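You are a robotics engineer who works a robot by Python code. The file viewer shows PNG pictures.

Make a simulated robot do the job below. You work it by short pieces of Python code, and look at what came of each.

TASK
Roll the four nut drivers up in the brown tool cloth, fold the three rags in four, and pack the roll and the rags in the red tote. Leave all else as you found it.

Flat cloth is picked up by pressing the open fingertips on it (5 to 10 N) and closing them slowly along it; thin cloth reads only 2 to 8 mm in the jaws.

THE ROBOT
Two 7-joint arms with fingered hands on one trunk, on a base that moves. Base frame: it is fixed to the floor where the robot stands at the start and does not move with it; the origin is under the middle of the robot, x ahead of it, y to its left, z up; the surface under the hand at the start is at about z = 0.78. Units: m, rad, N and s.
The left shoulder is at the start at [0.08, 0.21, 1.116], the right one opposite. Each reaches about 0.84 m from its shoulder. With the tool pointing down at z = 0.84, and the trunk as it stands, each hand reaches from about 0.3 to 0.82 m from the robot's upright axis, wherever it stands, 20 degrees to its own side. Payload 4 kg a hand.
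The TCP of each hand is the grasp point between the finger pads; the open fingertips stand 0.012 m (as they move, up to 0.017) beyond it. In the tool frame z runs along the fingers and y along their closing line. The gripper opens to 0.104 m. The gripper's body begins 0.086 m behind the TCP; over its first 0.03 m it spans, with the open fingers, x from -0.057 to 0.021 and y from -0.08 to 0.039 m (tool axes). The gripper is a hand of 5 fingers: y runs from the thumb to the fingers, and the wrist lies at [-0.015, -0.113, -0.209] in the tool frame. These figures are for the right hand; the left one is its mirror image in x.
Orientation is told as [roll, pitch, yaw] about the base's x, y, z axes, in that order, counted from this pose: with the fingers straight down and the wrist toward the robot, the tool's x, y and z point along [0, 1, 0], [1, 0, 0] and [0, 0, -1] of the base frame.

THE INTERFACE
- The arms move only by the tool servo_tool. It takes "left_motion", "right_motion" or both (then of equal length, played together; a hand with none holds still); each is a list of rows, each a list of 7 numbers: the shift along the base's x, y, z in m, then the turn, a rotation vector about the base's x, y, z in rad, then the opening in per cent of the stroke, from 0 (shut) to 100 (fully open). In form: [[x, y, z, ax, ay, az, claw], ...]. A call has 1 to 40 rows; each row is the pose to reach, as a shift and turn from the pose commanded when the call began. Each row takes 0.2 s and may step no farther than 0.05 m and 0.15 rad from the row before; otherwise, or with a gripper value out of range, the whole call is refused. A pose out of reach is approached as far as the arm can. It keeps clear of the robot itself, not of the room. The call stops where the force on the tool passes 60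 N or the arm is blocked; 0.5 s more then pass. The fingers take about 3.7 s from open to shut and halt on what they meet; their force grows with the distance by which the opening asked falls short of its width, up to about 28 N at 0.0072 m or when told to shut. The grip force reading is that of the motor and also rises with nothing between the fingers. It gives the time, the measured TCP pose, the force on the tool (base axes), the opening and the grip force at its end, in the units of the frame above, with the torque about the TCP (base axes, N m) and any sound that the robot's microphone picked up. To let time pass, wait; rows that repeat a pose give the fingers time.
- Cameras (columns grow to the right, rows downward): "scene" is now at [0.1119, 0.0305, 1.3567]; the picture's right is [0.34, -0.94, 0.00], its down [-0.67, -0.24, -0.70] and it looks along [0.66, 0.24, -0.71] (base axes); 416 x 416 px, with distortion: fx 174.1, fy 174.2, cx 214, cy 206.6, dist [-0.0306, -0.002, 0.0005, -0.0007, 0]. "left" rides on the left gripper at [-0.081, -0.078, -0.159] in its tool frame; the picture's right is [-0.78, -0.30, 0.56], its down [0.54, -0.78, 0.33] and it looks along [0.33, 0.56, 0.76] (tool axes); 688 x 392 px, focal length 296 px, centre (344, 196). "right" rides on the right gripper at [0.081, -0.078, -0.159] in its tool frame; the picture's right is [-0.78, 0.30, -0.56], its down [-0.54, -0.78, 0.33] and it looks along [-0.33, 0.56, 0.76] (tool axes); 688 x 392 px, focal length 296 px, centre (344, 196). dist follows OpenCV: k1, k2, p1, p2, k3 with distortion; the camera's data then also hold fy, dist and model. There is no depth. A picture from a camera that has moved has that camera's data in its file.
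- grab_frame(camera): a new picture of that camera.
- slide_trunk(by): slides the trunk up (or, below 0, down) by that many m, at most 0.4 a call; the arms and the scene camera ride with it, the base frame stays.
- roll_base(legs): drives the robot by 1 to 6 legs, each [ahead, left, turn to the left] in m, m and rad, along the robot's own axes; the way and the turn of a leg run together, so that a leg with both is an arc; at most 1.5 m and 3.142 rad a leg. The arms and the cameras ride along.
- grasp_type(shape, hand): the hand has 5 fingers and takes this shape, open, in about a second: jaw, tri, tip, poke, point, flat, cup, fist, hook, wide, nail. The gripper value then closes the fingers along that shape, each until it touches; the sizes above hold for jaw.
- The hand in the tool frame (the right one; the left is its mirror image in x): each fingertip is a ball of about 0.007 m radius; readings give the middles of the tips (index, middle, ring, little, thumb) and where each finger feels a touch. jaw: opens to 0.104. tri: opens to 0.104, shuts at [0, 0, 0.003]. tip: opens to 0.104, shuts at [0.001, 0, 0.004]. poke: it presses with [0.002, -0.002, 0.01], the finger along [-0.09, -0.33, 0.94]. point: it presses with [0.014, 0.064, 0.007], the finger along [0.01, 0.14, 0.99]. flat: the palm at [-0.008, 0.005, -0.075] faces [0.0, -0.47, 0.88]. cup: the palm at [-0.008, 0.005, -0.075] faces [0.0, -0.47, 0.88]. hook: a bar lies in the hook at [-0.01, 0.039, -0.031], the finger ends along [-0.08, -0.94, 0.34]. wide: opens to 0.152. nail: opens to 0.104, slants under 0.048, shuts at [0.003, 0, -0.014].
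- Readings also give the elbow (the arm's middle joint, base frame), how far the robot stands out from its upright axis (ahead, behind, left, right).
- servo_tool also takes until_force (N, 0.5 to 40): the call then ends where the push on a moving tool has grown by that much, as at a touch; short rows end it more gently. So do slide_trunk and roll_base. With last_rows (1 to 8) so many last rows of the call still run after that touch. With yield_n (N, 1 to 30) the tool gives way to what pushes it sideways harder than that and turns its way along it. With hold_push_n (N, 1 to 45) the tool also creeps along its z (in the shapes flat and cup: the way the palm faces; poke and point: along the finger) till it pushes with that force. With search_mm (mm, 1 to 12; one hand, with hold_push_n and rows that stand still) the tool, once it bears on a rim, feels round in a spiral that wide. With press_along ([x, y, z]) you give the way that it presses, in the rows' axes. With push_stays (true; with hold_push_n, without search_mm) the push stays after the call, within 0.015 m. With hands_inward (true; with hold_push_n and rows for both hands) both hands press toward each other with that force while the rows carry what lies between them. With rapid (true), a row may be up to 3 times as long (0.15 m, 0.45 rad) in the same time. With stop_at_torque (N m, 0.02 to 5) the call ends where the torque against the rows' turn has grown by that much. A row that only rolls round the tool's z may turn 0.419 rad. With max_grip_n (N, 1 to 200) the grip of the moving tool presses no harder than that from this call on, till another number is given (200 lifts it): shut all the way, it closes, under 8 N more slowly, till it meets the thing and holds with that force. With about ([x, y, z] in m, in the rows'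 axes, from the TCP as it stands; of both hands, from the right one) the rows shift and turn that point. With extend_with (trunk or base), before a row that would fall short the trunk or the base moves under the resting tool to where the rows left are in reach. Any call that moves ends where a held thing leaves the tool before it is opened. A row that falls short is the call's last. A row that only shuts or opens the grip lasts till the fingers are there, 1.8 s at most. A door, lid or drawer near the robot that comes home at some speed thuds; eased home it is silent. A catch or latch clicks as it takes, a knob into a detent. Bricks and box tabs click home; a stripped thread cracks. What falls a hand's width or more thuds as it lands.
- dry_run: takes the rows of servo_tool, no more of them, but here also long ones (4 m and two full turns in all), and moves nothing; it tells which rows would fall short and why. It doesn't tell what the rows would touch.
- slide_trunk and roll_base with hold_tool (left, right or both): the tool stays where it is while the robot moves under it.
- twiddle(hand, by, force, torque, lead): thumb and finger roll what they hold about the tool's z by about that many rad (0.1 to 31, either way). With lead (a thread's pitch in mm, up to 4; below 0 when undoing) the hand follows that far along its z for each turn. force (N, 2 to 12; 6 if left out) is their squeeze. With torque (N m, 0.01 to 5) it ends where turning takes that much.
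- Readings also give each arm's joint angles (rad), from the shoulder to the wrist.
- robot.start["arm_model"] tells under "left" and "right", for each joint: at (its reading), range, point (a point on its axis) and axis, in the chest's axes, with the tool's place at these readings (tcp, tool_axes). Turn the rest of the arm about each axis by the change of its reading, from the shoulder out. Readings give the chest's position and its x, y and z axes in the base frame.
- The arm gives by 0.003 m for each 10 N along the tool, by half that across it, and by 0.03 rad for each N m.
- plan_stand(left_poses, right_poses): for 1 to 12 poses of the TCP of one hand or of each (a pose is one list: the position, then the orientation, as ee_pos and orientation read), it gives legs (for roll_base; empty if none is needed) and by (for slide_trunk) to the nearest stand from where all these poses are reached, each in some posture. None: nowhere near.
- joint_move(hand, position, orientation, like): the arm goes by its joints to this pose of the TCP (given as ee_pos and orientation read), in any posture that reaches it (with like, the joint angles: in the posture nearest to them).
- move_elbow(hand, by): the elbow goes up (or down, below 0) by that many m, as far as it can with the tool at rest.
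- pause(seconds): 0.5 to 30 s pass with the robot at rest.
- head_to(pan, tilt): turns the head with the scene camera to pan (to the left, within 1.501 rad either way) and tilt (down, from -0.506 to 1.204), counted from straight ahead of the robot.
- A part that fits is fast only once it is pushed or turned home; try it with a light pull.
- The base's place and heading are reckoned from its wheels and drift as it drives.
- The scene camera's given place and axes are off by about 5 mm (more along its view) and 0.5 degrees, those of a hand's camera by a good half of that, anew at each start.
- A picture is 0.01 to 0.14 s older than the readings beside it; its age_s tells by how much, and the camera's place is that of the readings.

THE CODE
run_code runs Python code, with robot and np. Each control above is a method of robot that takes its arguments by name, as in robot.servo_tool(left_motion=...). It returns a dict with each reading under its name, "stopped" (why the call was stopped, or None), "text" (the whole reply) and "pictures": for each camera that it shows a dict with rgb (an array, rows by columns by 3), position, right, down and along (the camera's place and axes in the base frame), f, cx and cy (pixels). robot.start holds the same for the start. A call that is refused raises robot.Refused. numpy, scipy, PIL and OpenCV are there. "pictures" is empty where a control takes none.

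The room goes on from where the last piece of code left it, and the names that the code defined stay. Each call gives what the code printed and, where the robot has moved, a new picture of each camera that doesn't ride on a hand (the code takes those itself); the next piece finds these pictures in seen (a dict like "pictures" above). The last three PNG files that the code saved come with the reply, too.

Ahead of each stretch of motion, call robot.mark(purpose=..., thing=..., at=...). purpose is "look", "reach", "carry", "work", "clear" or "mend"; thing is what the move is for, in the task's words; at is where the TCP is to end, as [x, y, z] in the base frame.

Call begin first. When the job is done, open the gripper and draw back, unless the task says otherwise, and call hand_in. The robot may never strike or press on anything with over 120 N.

Request:
begin()

```text
The code runs in /workdir/runs/start0.
t: 0.0
left_ee_pos: [0.4022, 0.4064, 0.8983]
left_orientation: [0.002, 0.002, 0.0]
left_wrist_force: [0.0, 0.0, 0.0]
left_wrist_torque: [0.0, 0.0, 0.0]
left_opening: 0.1038
left_gripper_force: 0.1
left_shape: jaw
left_fingertips: [[-0.0059, 0.0588, 0.0027], [0.0109, 0.0589, 0.0042], [0.0284, 0.0597, 0.0], [0.0429, 0.0565, -0.0184], [0.0001, -0.0586, 0.0019]]
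left_joint angles: [0.747, 0.557, 0.056, 1.986, 0.464, -2.014, -0.487]
left_elbow: [0.185, 0.305, 0.8501]
right_ee_pos: [0.5472, -0.0367, 0.9687]
right_orientation: [0.0, 0.0, 0.0]
right_wrist_force: [0.0, 0.0, 0.0]
right_wrist_torque: [0.0, 0.0, 0.0]
right_opening: 0.1038
right_gripper_force: 0.1
right_shape: jaw
right_fingertips: [[0.0063, 0.0581, 0.0027], [-0.0113, 0.0585, 0.0042], [-0.0283, 0.0588, 0.0], [-0.0431, 0.0573, -0.0184], [0.0, -0.0591, 0.0018]]
right_joint angles: [-0.902, 1.087, 0.695, 1.599, -0.789, -1.696, -0.134]
right_elbow: [0.23, 0.001, 0.962]
trunk travel left (down, up): [-0.491, 0.349]
robot x, y, heading: [-0.0023, 0.0026, -0.002]
stands out: [0.62, 0.27, 0.47, 0.3]
chest position: [0.0026, 0.0015, 1.1155]
chest axes: [[1.0, 0.0, -0.0023], [0.0, 1.0, -0.0014], [0.0023, 0.0014, 1.0]]
head pan, tilt: [0.349, 0.785]
at 0 s; pictures: scene
```

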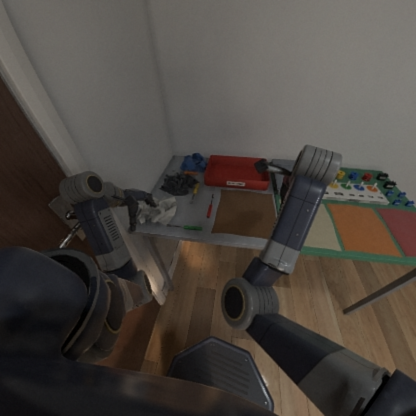

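```python
from PIL import Image
import cv2, json
print({k:(v if k!='pictures' else None) for k,v in robot.start.items() if k not in('text',)})
def save(p,name,scale=1):
    im=Image.fromarray(p['rgb'])
    if scale!=1: im=im.resize((int(im.width*scale),int(im.height*scale)),Image.LANCZOS)
    im.save(name)
P={}
for c in ['scene','left','right']:
    r=robot.grab_frame(camera=c)
    P[c]=r['pictures'][c]
    print(c,{k:v for k,v in P[c].items() if k!='rgb'})
save(P['scene'],'s.png',3);save(P['left'],'l.png',2);save(P['right'],'r.png',2)
```

```text
{'stopped': None, 't': 0.0, 'left_ee_pos': [0.4022, 0.4064, 0.8983], 'left_orientation': [0.002, 0.002, 0.0], 'left_wrist_force': [0.0, 0.0, 0.0], 'left_wrist_torque': [0.0, 0.0, 0.0], 'left_opening': 0.1038, 'left_gripper_force': 0.1, 'left_shape': 'jaw', 'left_fingertips': [[-0.0059, 0.0588, 0.0027], [0.0109, 0.0589, 0.0042], [0.0284, 0.0597, 0.0], [0.0429, 0.0565, -0.0184], [0.0001, -0.0586, 0.0019]], 'left_joint angles': [0.747, 0.557, 0.056, 1.986, 0.464, -2.014, -0.487], 'left_elbow': [0.185, 0.305, 0.8501], 'right_ee_pos': [0.5472, -0.0367, 0.9687], 'right_orientation': [0.0, 0.0, 0.0], 'right_wrist_force': [0.0, 0.0, 0.0], 'right_wrist_torque': [0.0, 0.0, 0.0], 'right_opening': 0.1038, 'right_gripper_force': 0.1, 'right_shape': 'jaw', 'right_fingertips': [[0.0063, 0.0581, 0.0027], [-0.0113, 0.0585, 0.0042], [-0.0283, 0.0588, 0.0], [-0.0431, 0.0573, -0.0184], [0.0, -0.0591, 0.0018]], 'right_joint angles': [-0.902, 1.087, 0.695, 1.599, -0.789, -1.696, -0.134], 'right_elbow': [0.23, 0.001, 0.962], 'trunk travel left (down, up)': [-0.491, 0.349], 'robot x, y, heading': [-0.0023, 0.0026, -0.002], 'stands out': [0.62, 0.27, 0.47, 0.3], 'chest position': [0.0026, 0.0015, 1.1155], 'chest axes': [[1.0, 0.0, -0.0023], [0.0, 1.0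, -0.0014], [0.0023, 0.0014, 1.0]], 'head pan, tilt': [0.349, 0.785], 'pictures': None, 'arm_model': {'left': {'at': [0.7463, 0.55659, 0.05585, 1.98566, 0.46461, -2.01463, -0.48695], 'range': [[-1.8675, 1.8675], [-1.15192, 2.16421], [-2.56563, 2.56563], [0.03491, 2.56563], [-2.86234, 2.86234], [-2.00713, 2.00713], [-3.00197, 3.00197]], 'point': [[0.0772, 0.2084, 0.0706], [0.0774, 0.2085, 0.0006], [0.1125, 0.2409, -0.0757], [0.1827, 0.3041, -0.2643], [0.207, 0.3327, -0.1738], [0.2838, 0.4181, -0.0052], [0.3261, 0.4184, -0.0609]], 'axis': [[-0.0023, -0.0014, 1.0], [0.6789, -0.7342, 0.0006], [-0.3898, -0.3598, 0.8477], [0.7127, -0.7009, 0.0303], [-0.3766, -0.4186, -0.8264], [0.372, -0.8853, 0.279], [-0.6045, -0.003, 0.7966]], 'slides': [False, False, False, False, False, False, False], 'tcp': [0.398, 0.404, -0.2141], 'tool_axes': [[0.0008, 1.0, 0.0044], [1.0, -0.0008, 0.0034], [0.0034, 0.0044, -1.0]]}, 'right': {'at': [-0.90303, 1.08647, 0.69377, 1.59785, -0.78854, -1.69646, -0.13526], 'range': [[-1.8675, 1.8675], [-1.15192, 2.16421], [-2.56563, 2.56563], [0.03491, 2.56563], [-2.86234, 2.86234], [-2.00713, 2.00713], [-3.00197, 3.00197]], 'point': [[0.0772, -0.2116, 0.07], [0.0774, -0.2115, 0.0], [0.1268, -0.1489, -0.0417], [0.2277, -0.0005, -0.1527], [0.2842, -0.0273, -0.0771], [0.4284, -0.0547, 0.0645], [0.4708, -0.0546, 0.0088]], 'axis': [[0.0023, 0.0014, -1.0], [0.7853, -0.6192, 0.001], [0.5491, 0.6956, -0.4634], [0.4207, -0.7091, -0.5659], [0.7071, -0.1345, 0.6942], [-0.1067, -0.9908, -0.0834], [0.6049, 0.0019, -0.7963]], 'slides': [False, False, False, False, False, False, False], 'tcp': [0.5427, -0.0393, -0.1442], 'tool_axes': [[-0.0007, 1.0, 0.0019], [1.0, 0.0007, 0.0039], [0.0038, 0.0019, -1.0]]}}}
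scene {'position': array([0.1119, 0.0305, 1.3567]), 'right': array([ 3.424e-01, -9.396e-01,  5.000e-04]), 'down': array([-0.6666, -0.2432, -0.7046]), 'along': array([ 0.6622,  0.2409, -0.7096]), 'f': 174.1, 'cx': 214.0, 'cy': 206.6, 'fy': 174.2, 'dist': array([-0.0306, -0.002 ,  0.0005, -0.0007,  0.    ]), 'model': 'radial', 'age_s': 0.091}
left {'position': array([0.324 , 0.3259, 1.0577]), 'right': array([-0.2982, -0.7742, -0.5582]), 'down': array([-0.7766,  0.5368, -0.3298]), 'along': array([ 0.555 ,  0.3351, -0.7614]), 'f': 295.8, 'cx': 344.0, 'cy': 196.0, 'age_s': 0.115}
right {'position': array([0.4689, 0.0439, 1.128 ]), 'right': array([ 0.2967, -0.7762,  0.5564]), 'down': array([-0.7773, -0.5348, -0.3316]), 'along': array([ 0.5549, -0.3341, -0.7619]), 'f': 295.8, 'cx': 344.0, 'cy': 196.0, 'age_s': 0.097}
at 0 s; pictures: s.png, l.png, r.png
```

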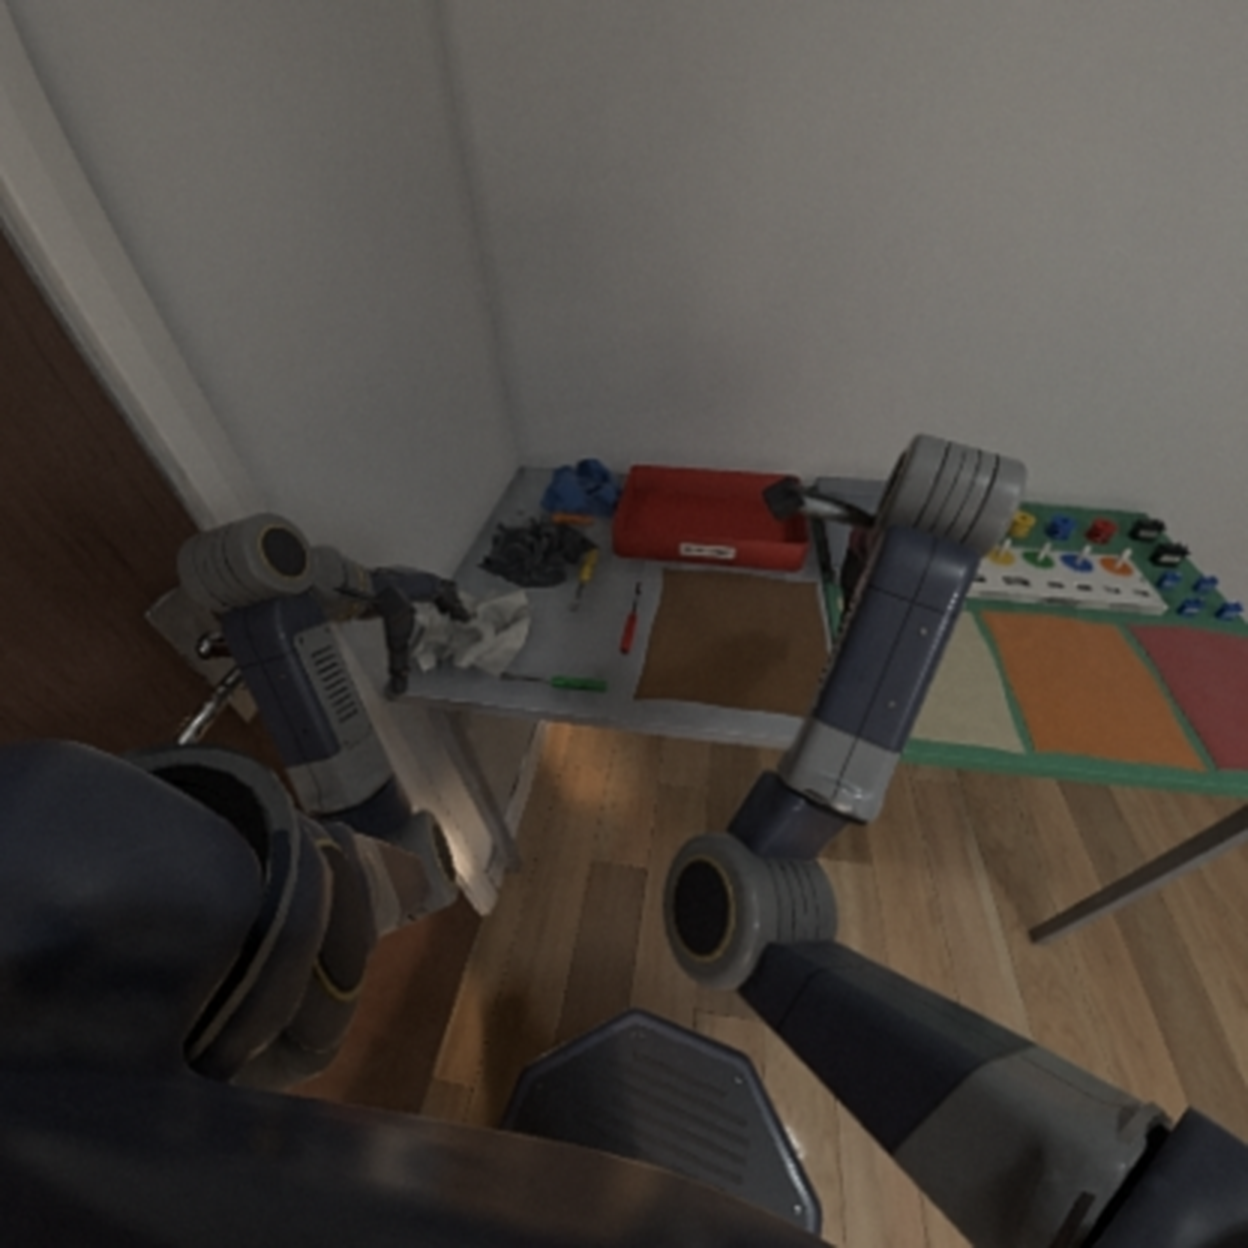

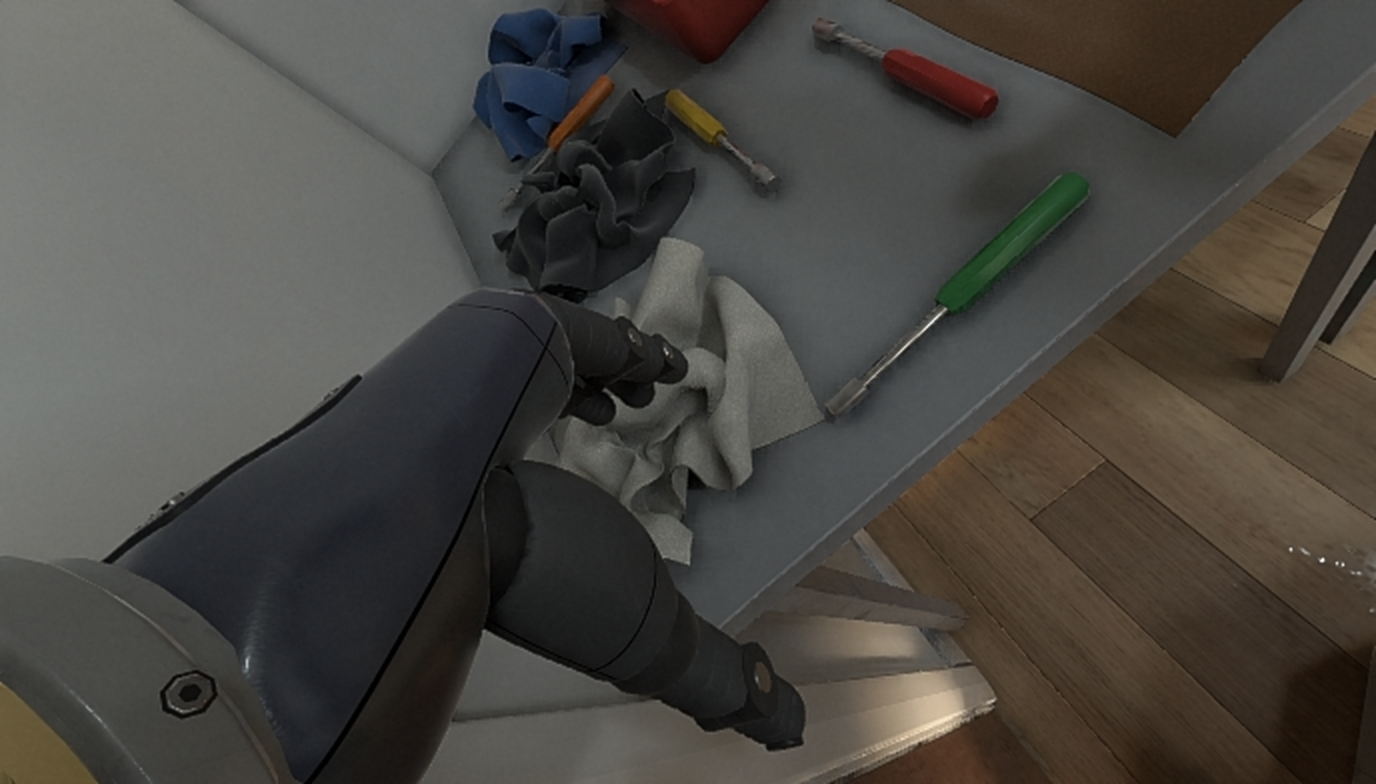

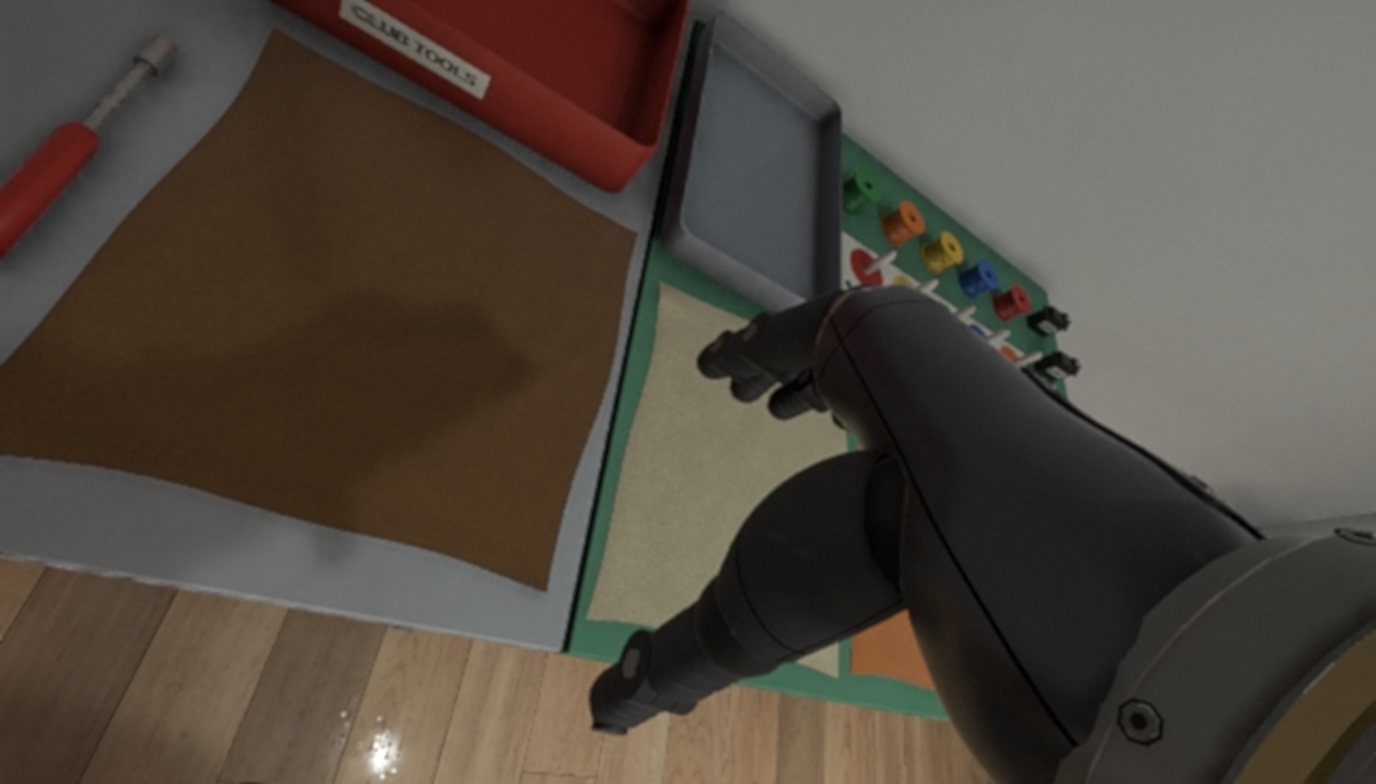

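```python
def proj(p,X):
    X=np.asarray(X,float)
    d=X-p['position']
    x=d@p['right'];y=d@p['down'];z=d@p['along']
    u=x/z;v=y/z
    if 'dist' in p and p['dist'] is not None:
        k1,k2,p1,p2,k3=p['dist'];r2=u*u+v*v
        s=1+k1*r2+k2*r2*r2+k3*r2**3
        u,v=u*s+2*p1*u*v+p2*(r2+2*u*u), v*s+p1*(r2+2*v*v)+2*p2*u*v
    return np.stack([p['f']*u+p['cx'],p.get('fy',p['f'])*v+p['cy']],-1),z
def ray(p,u,v):
    x=(u-p['cx'])/p['f'];y=(v-p['cy'])/p.get('fy',p['f'])
    if 'dist' in p and p['dist'] is not None:
        k1,k2,p1,p2,k3=p['dist'];x0,y0=x,y
        for i in range(20):
            r2=x*x+y*y;s=1+k1*r2+k2*r2*r2+k3*r2**3
            x=(x0-2*p1*x*y-p2*(r2+2*x*x))/s;y=(y0-p1*(r2+2*y*y)-2*p2*x*y)/s
    d=x*p['right']+y*p['down']+p['along']
    return d/np.linalg.norm(d)
def hit(p,u,v,z=0.78):
    d=ray(p,u,v);t=(z-p['position'][2])/d[2]
    return p['position']+t*d
def tri(obs):
    A=np.zeros((3,3));b=np.zeros(3)
    for p,u,v in obs:
        d=ray(p,u,v);M=np.eye(3)-np.outer(d,d);A+=M;b+=M@p['position']
    X=np.linalg.solve(A,b)
    return X,[np.round(proj(p,X)[0]-[u,v],1) for p,u,v in obs]
def ortho(p,name=None,xr=(0.3,0.95),yr=(-0.3,0.65),z=0.78,res=0.00075,gain=1.6,grid=0.05,pts=None):
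    # picture: up = +x, left = +y
    xs=np.arange(xr[1],xr[0],-res);ys=np.arange(yr[1],yr[0],-res)
    Y,X=np.meshgrid(ys,xs)
    W=np.stack([X,Y,np.full_like(X,z)],-1)
    uv,zz=proj(p,W)
    uv[zz<0.02]=-100
    d=W-p['position']; rr=np.hypot(d@p['right'],d@p['down'])/np.maximum(zz,1e-6); uv[rr>2.2]=-100
    im=cv2.remap(p['rgb'],uv[...,0].astype(np.float32),uv[...,1].astype(np.float32),cv2.INTER_CUBIC)
    im=np.clip(255*(im/255.*gain)**0.85,0,255).astype(np.uint8)
    if grid:
        ov=im.copy()
        for x in np.arange(np.ceil(xr[0]/grid)*grid,xr[1],grid):
            r=int(round((xr[1]-x)/res));cv2.line(ov,(0,r),(im.shape[1],r),(255,255,0),1)
        for y in np.arange(np.ceil(yr[0]/grid)*grid,yr[1],grid):
            c=int(round((yr[1]-y)/res));cv2.line(ov,(c,0),(c,im.shape[0]),(255,255,0),1)
        im=cv2.addWeighted(ov,0.25,im,0.75,0)
        for x in np.arange(np.ceil(xr[0]/grid)*grid,xr[1],grid):
            r=int(round((xr[1]-x)/res));cv2.putText(im,'%.2f'%x,(2,r-2),0,0.45,(0,255,255),1)
        for y in np.arange(np.ceil(yr[0]/grid)*grid,yr[1],grid):
            c=int(round((yr[1]-y)/res));cv2.putText(im,'%.2f'%y,(c+2,12),0,0.45,(0,255,255),1)
    if pts is not None:
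        for q in pts: cv2.circle(im,(int((yr[1]-q[1])/res),int((xr[1]-q[0])/res)),4,(255,0,255),1)
    if name: Image.fromarray(im).save(name)
    return im
for c in P: ortho(P[c],'o_%s.png'%c)
```

```text
at 0 s; pictures: o_scene.png, o_left.png, o_right.png
```

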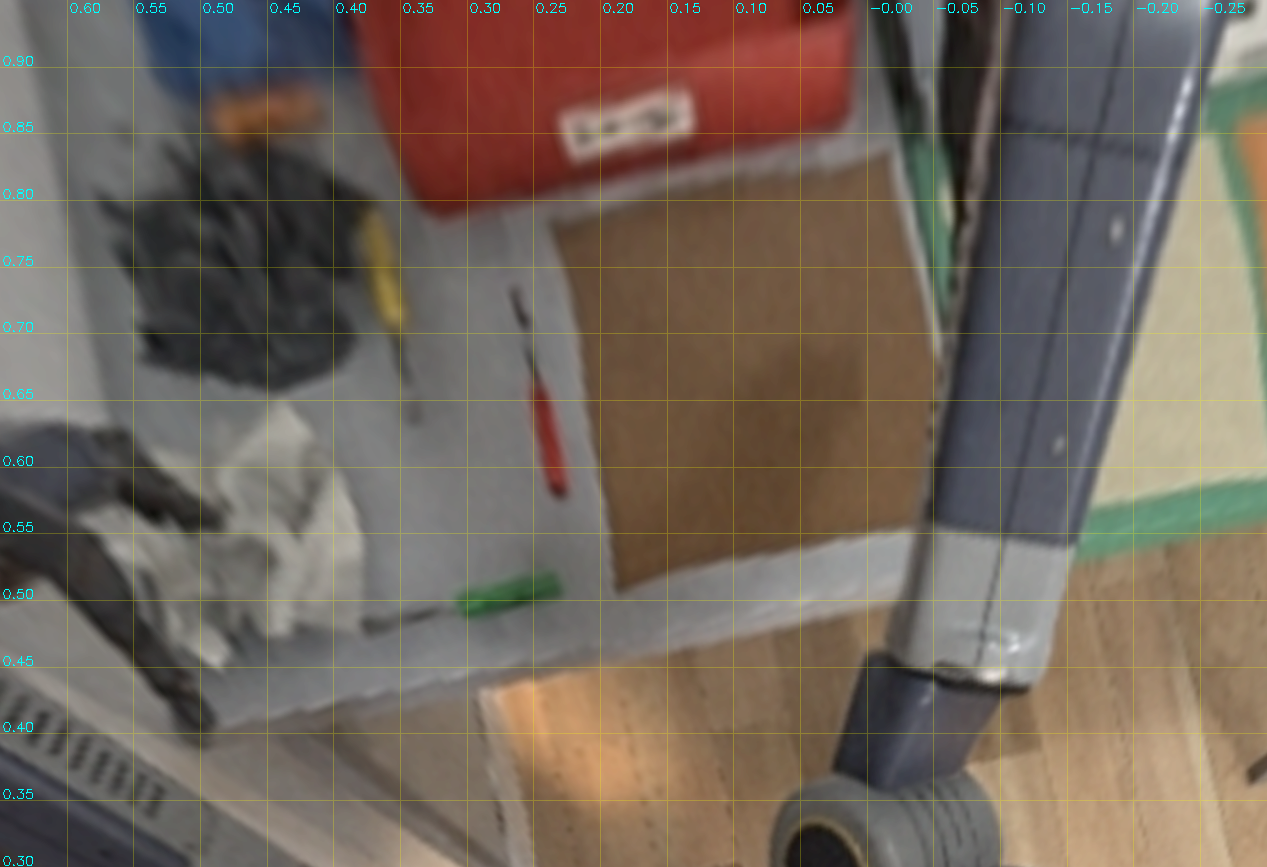

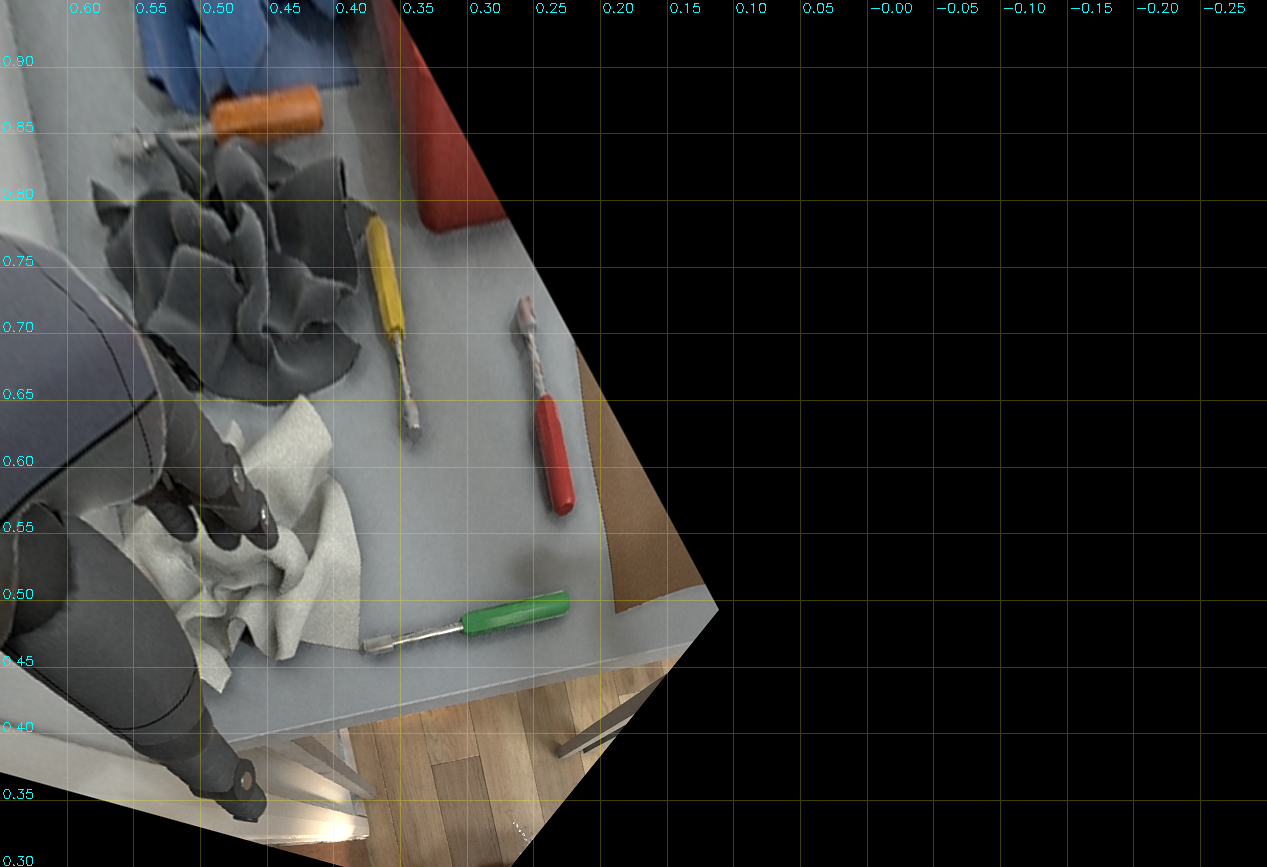

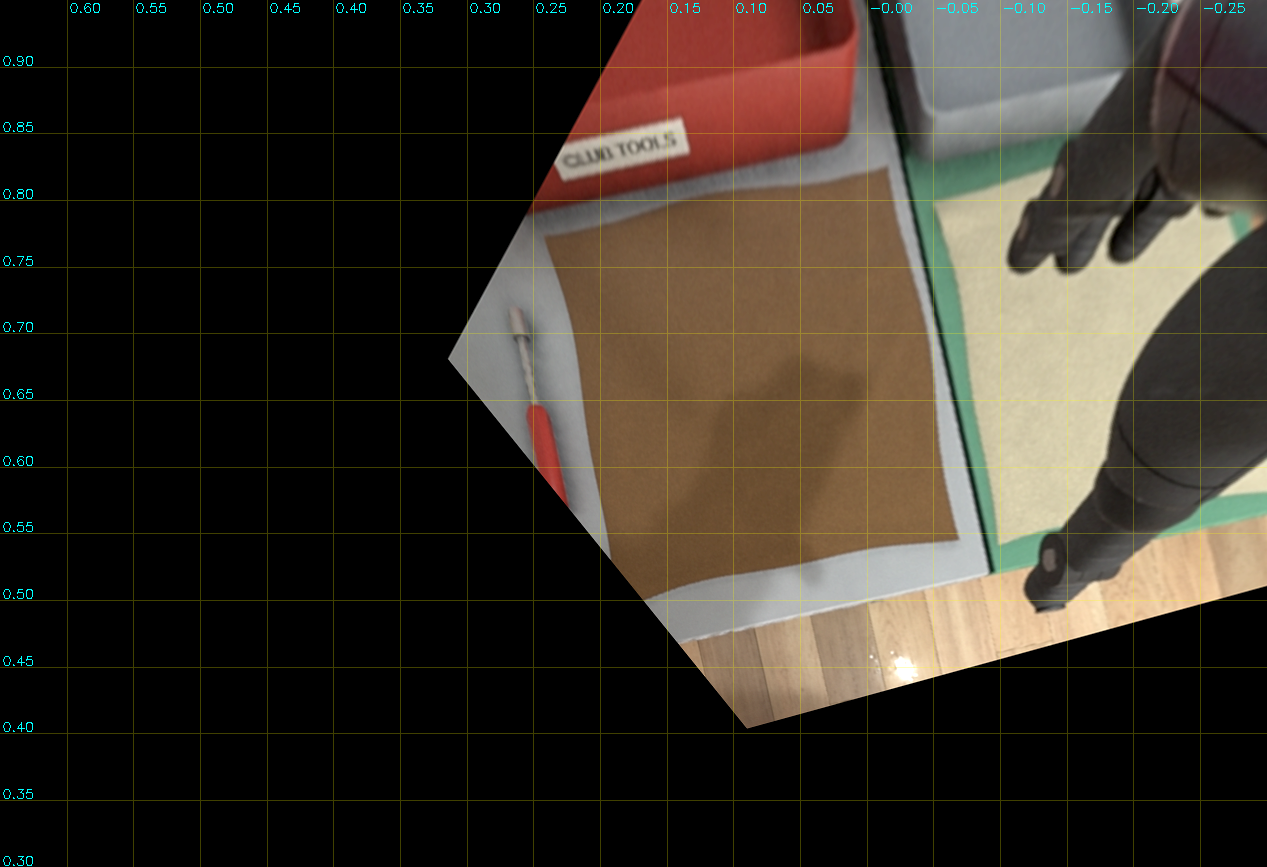

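```python
def crop(p,box,name,scale=4,gain=1.6):
    im=p['rgb'][box[1]:box[3],box[0]:box[2]]
    im=np.clip(255*(im/255.*gain)**0.85,0,255).astype(np.uint8)
    im=cv2.resize(im,None,fx=scale,fy=scale,interpolation=cv2.INTER_CUBIC)
    if name: Image.fromarray(im).save(name)
    return im
def avg(c,n=6):
    ps=[robot.grab_frame(camera=c)['pictures'][c] for i in range(n)]
    p=dict(ps[-1]);p['rgb']=np.mean([q['rgb'] for q in ps],0).round().astype(np.uint8)
    return p
for c in P: P[c]=avg(c)
P0=dict(P)
crop(P['scene'],(110,130,416,290),'a.png',5)
crop(P['left'],(200,0,570,300),'b.png',4)
ortho(P['scene'],'c.png',xr=(0.2,1.3),yr=(-0.9,0.9),res=0.0013,grid=0.1)
```

```text
at 0 s; pictures: a.png, b.png, c.png
```

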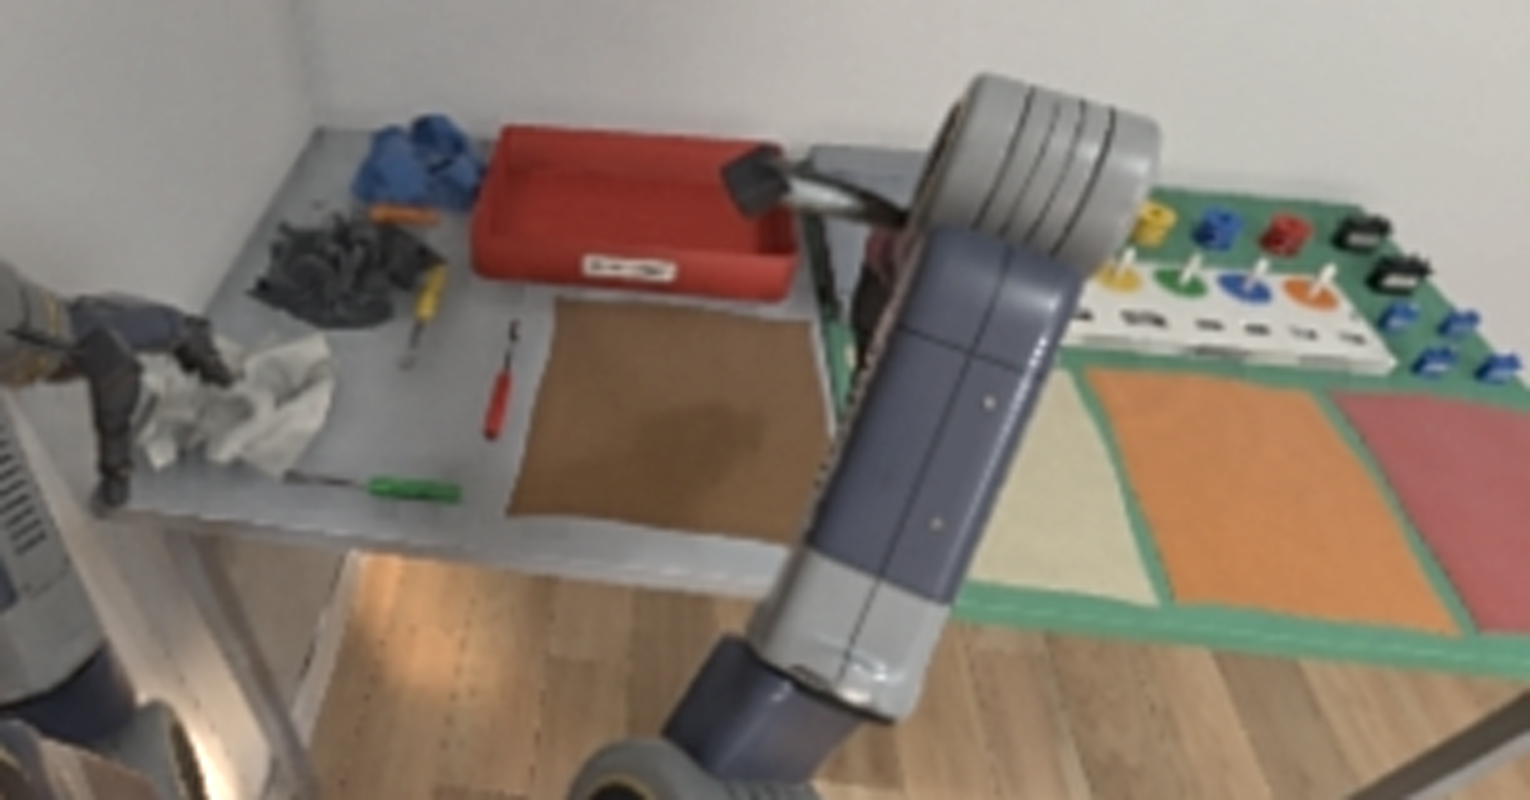

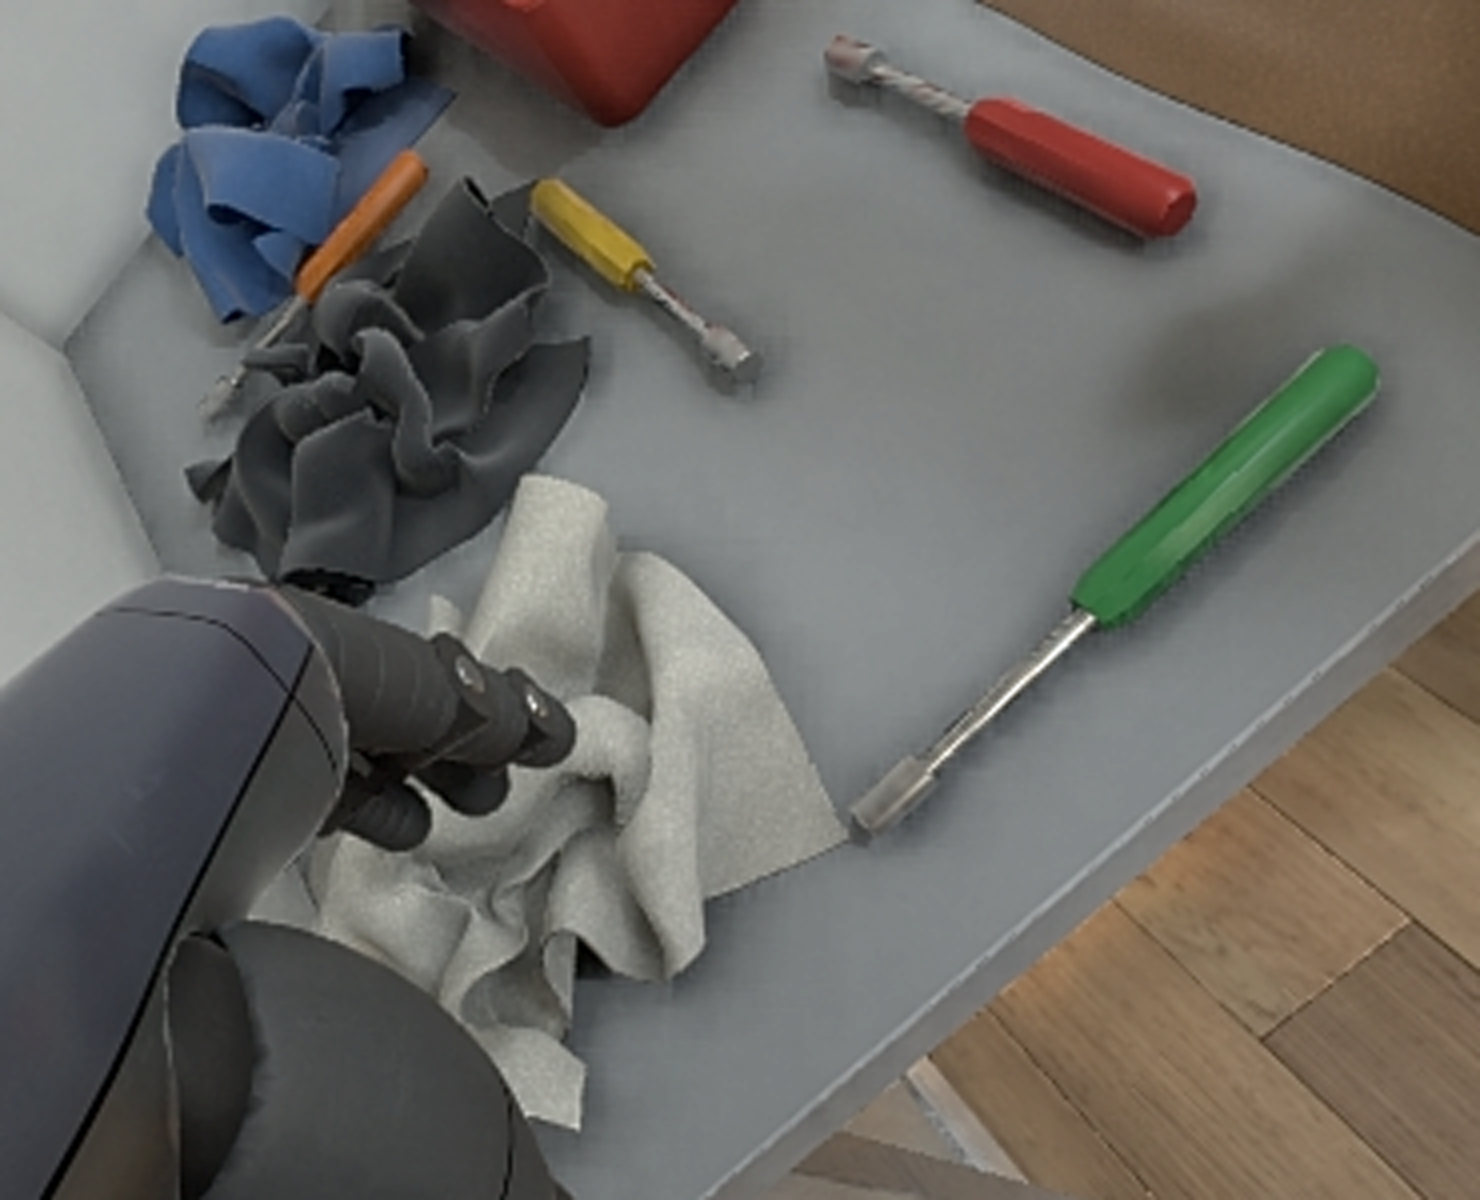

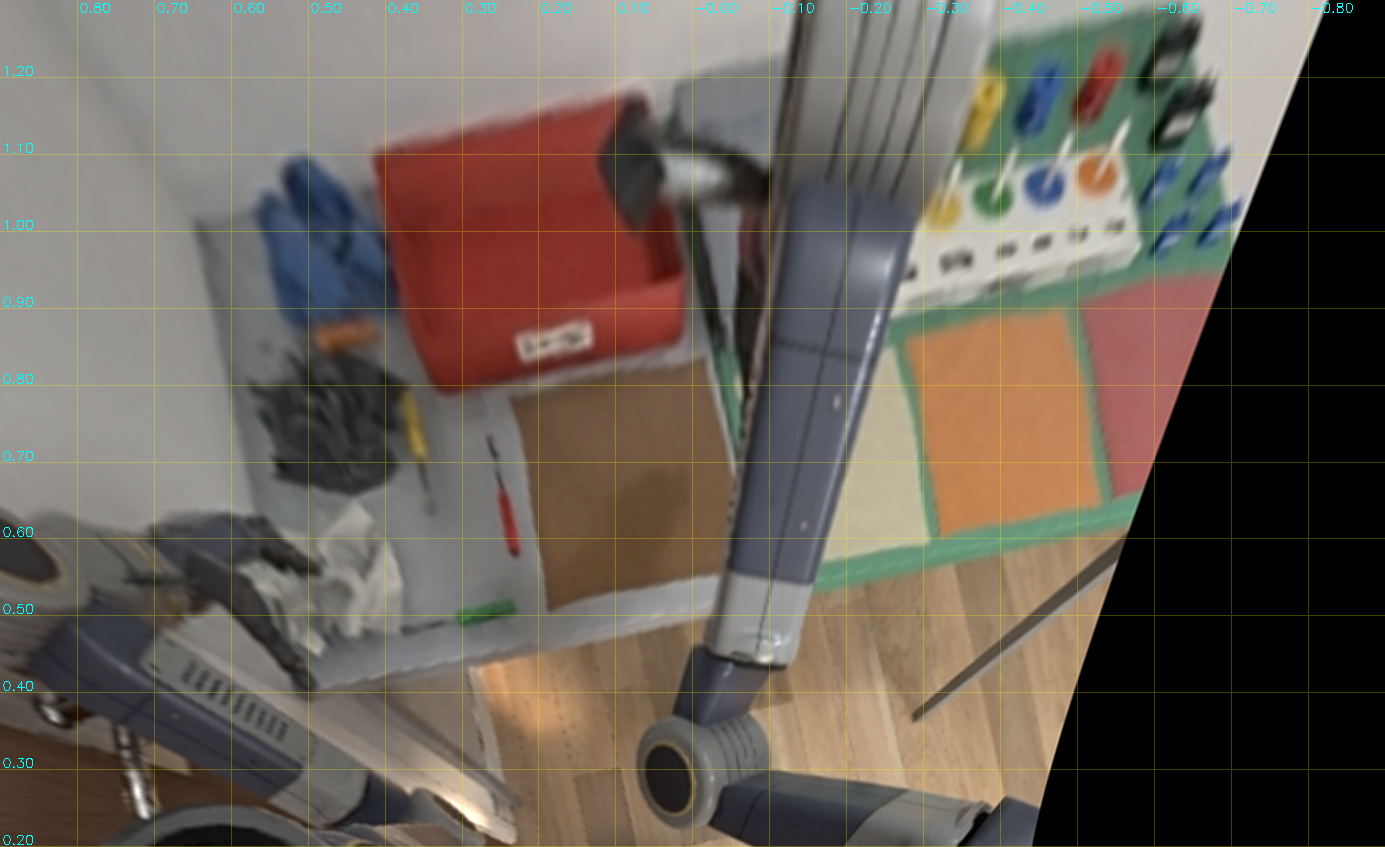

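```python
import time
np.set_printoptions(precision=4,suppress=True,linewidth=160)
S,L,R=P['scene'],P['left'],P['right']
sc=lambda x,y:(S,110+(x+.5)/5-.5,130+(y+.5)/5-.5)
l2=lambda x,y:(L,(x+.5)/2-.5,(y+.5)/2-.5)
r2=lambda x,y:(R,(x+.5)/2-.5,(y+.5)/2-.5)
print('cloth NL',tri([sc(508,516),l2(1176,138)]))
print('cloth FL',tri([sc(557,297),r2(275,29)]))
print('cloth FR',tri([sc(810,322),r2(637,234)]))
print('red handle/shaft',tri([l2(886,60),r2(88,127)]))
print('red tip',tri([l2(815,27),r2(166,42)]))
print('table corner',tri([sc(318,128),l2(432,176)]))
for n,o in dict(NL=l2(1176,138),FL=r2(275,29),FR=r2(637,234),NR=r2(546,591),tabNR=r2(566,650),tabF1=r2(0,553),tabF2=l2(1376,62),tabF3=l2(730,620),tabFL=l2(432,176),tabL=l2(478,286),tabBack=l2(475,120),tabR=r2(660,180)).items():
    print(n,hit(*o))
print(robot.dry_run(left_motion=[[0.1,-0.15,0,0,0,0.2,50]]))
```

```text
cloth NL (array([0.498 , 0.1856, 0.7789]), [array([-0.6,  1.6]), array([-3.8, -6.6])])
cloth FL (array([0.7453, 0.2241, 0.8118]), [array([0.1, 0.2]), array([-0.2, -1. ])])
cloth FR (array([ 0.7978, -0.0126,  0.8077]), [array([-0.4,  0.1]), array([1.3, 0.1])])
red handle/shaft (array([0.6439, 0.2455, 0.7849]), [array([-0.4, -0.2]), array([0. , 0.6])])
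red tip (array([0.7133, 0.2607, 0.7858]), [array([0.3, 0.2]), array([-0.1, -0.5])])
table corner (array([1.0517, 0.6785, 0.7553]), [array([-0.5, -0.4]), array([ 1.9, -0.3])])
NL [0.4895 0.1886 0.78  ]
FL [0.7721 0.2412 0.78  ]
FR [ 0.8245 -0.0155  0.78  ]
NR [ 0.5458 -0.0689  0.78  ]
tabNR [ 0.5218 -0.0945  0.78  ]
tabF1 [0.4686 0.1423 0.78  ]
tabF2 [0.4695 0.1301 0.78  ]
tabF3 [0.3945 0.4718 0.78  ]
tabFL [0.9986 0.6563 0.78  ]
tabL [0.7658 0.6094 0.78  ]
tabBack [1.0184 0.5758 0.78  ]
tabR [ 0.895  -0.0105  0.78  ]
{'stopped': None, 'text': 'every row is in reach\nleft fingertips at the last pose, as now bent (base frame): [[0.559, 0.261, 0.896], [0.557, 0.278, 0.895], [0.555, 0.295, 0.899], [0.549, 0.309, 0.918], [0.443, 0.244, 0.897]]', 'every row is in reach': '', 'left fingertips at the last pose, as now bent (base frame)': [[0.559, 0.261, 0.896], [0.557, 0.278, 0.895], [0.555, 0.295, 0.899], [0.549, 0.309, 0.918], [0.443, 0.244, 0.897]], 'pictures': {}}
at 0 s; pictures: scene
```

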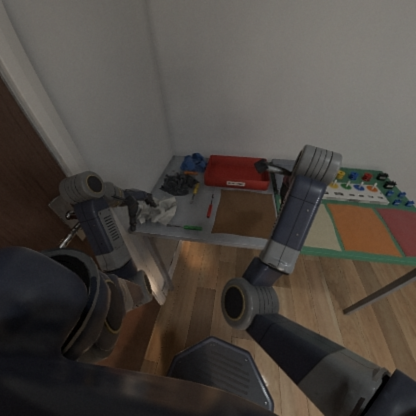

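```python
from scipy.spatial.transform import Rotation as Rot, Slerp
from scipy.optimize import least_squares
TH=np.radians(12.5)
RT=Rot.from_euler('z',TH).as_matrix()
def t2b(p): return RT@np.asarray(p,float)
def b2t(p): return RT.T@np.asarray(p,float)
def totab(p):
    q=dict(p)
    for k in('position','right','down','along'): q[k]=b2t(p[k])
    return q
# scene correction (rotation in camera axes) from points measured by the hand cameras
obs=[(sc(508,516),[0.4895,0.1886,0.781]),(sc(557,297),[0.7721,0.2412,0.781]),(sc(810,322),[0.8245,-0.0155,0.781]),(sc(318,128),[0.9986,0.6563,0.78]),(sc(279,477),hit(*l2(826,417)))]
def corr(p,x):
    q=dict(p);M=np.stack([p['right'],p['down'],p['along']],1)
    M2=M@Rot.from_rotvec(x[:3]).as_matrix()
    q['right'],q['down'],q['along']=M2.T;q['position']=p['position']+M@x[3:]
    return q
def res(x):
    q=corr(S,x)
    return np.concatenate([proj(q,X)[0]-[o[1],o[2]] for o,X in obs]+[x[:3]/0.012*0.6,x[3:]/np.array([.005,.005,.01])*0.6])
o=least_squares(res,np.zeros(6));CAL={'scene':o.x,'left':np.zeros(6),'right':np.zeros(6)};print(o.x,res(o.x))
St=totab(corr(S,CAL['scene']));Lt=totab(L);Rt=totab(R)
for z in (0.15,0.25,0.35): print('base',z,[hit(St,u/3,v/3,z) for u,v in((637,1010),(528,1070),(748,1058),(820,1210))])
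print('legs',hit(Lt,1272/2,378/2,0),hit(Lt,1330/2,340/2,0),hit(Lt,960/2,625/2,0),hit(St,520/3,865/3,0),hit(St,1035/3,938/3,0))
print('door frame foot',hit(St,485/3,915/3,0),hit(Lt,995/2,703/2,0))
for u,v in((208,645),(240,672),(185,740)):
    d=ray(St,u/3,v/3)
    print('handle',[St['position']+d*(b-St['position'][1])/d[1] for b in(0.36,0.40,0.44)])
print('tote',tri([(Lt,706/2,62/2),(St,*sc(480,278)[1:])]))
for z in(0.83,0.84,0.85):
  print(z,[hit(St,*sc(*q)[1:],z) for q in((505,126),(782,143),(797,256),(472,228))],hit(Rt,650/2,152/2,z))
print(hit(Rt,615/2,193/2),hit(Lt,706/2,62/2))
ortho(Lt,'a.png',xr=(0.42,1.15),yr=(-0.25,0.48),res=0.00065)
ortho(St,'b.png',xr=(0.42,1.25),yr=(-0.35,0.48),res=0.0008)
```

```text
[-0.0023 -0.0061 -0.0047 -0.0013  0.0052 -0.0107] [-0.7479  0.5078 -0.2683 -0.2275  0.4174 -0.0485 -0.2994 -0.3884  0.7629  0.2559 -0.1174 -0.3074 -0.2338 -0.1549  0.6218 -0.6444]
base 0.15 [array([0.2598, 0.037 , 0.15  ]), array([0.1434, 0.2165, 0.15  ]), array([ 0.2148, -0.1724,  0.15  ]), array([ 0.0326, -0.2886,  0.15  ])]
base 0.25 [array([0.247 , 0.0344, 0.25  ]), array([0.1401, 0.1991, 0.25  ]), array([ 0.2057, -0.1577,  0.25  ]), array([ 0.0385, -0.2643,  0.25  ])]
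base 0.35 [array([0.2341, 0.0318, 0.35  ]), array([0.1369, 0.1817, 0.35  ]), array([ 0.1966, -0.143 ,  0.35  ]), array([ 0.0445, -0.24  ,  0.35  ])]
legs [ 0.5302 -0.1506  0.    ] [ 0.5236 -0.2294  0.    ] [0.5256 0.3971 0.    ] [0.5356 0.3762 0.    ] [ 0.5299 -0.8618  0.    ]
door frame foot [0.4119 0.4245 0.    ] [0.4204 0.4313 0.    ]
handle [array([0.3112, 0.36  , 1.0777]), array([0.3345, 0.4   , 1.0458]), array([0.3578, 0.44  , 1.0139])]
handle [array([0.3163, 0.36  , 1.0397]), array([0.3402, 0.4   , 1.0035]), array([0.3641, 0.44  , 0.9673])]
handle [array([0.2538, 0.36  , 1.0383]), array([0.2706, 0.4   , 1.0019]), array([0.2874, 0.44  , 0.9655])]
tote (array([0.8321, 0.1538, 0.7784]), [array([1.7, 0.8]), array([-0.1, -0.5])])
0.83 [array([1.0606, 0.1602, 0.83  ]), array([ 1.0679, -0.1725,  0.83  ]), array([ 0.8434, -0.1713,  0.83  ]), array([0.845 , 0.1619, 0.83  ])] [ 0.8342 -0.1709  0.83  ]
0.84 [array([1.0426, 0.1573, 0.84  ]), array([ 1.0497, -0.1691,  0.84  ]), array([ 0.8295, -0.168 ,  0.84  ]), array([0.831 , 0.1589, 0.84  ])] [ 0.8219 -0.1672  0.84  ]
0.85 [array([1.0246, 0.1543, 0.85  ]), array([ 1.0316, -0.1658,  0.85  ]), array([ 0.8156, -0.1646,  0.85  ]), array([0.8171, 0.156 , 0.85  ])] [ 0.8096 -0.1634  0.85  ]
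[ 0.8296 -0.1679  0.78  ] [0.8347 0.1546 0.78  ]
at 0 s; pictures: a.png, b.png
```

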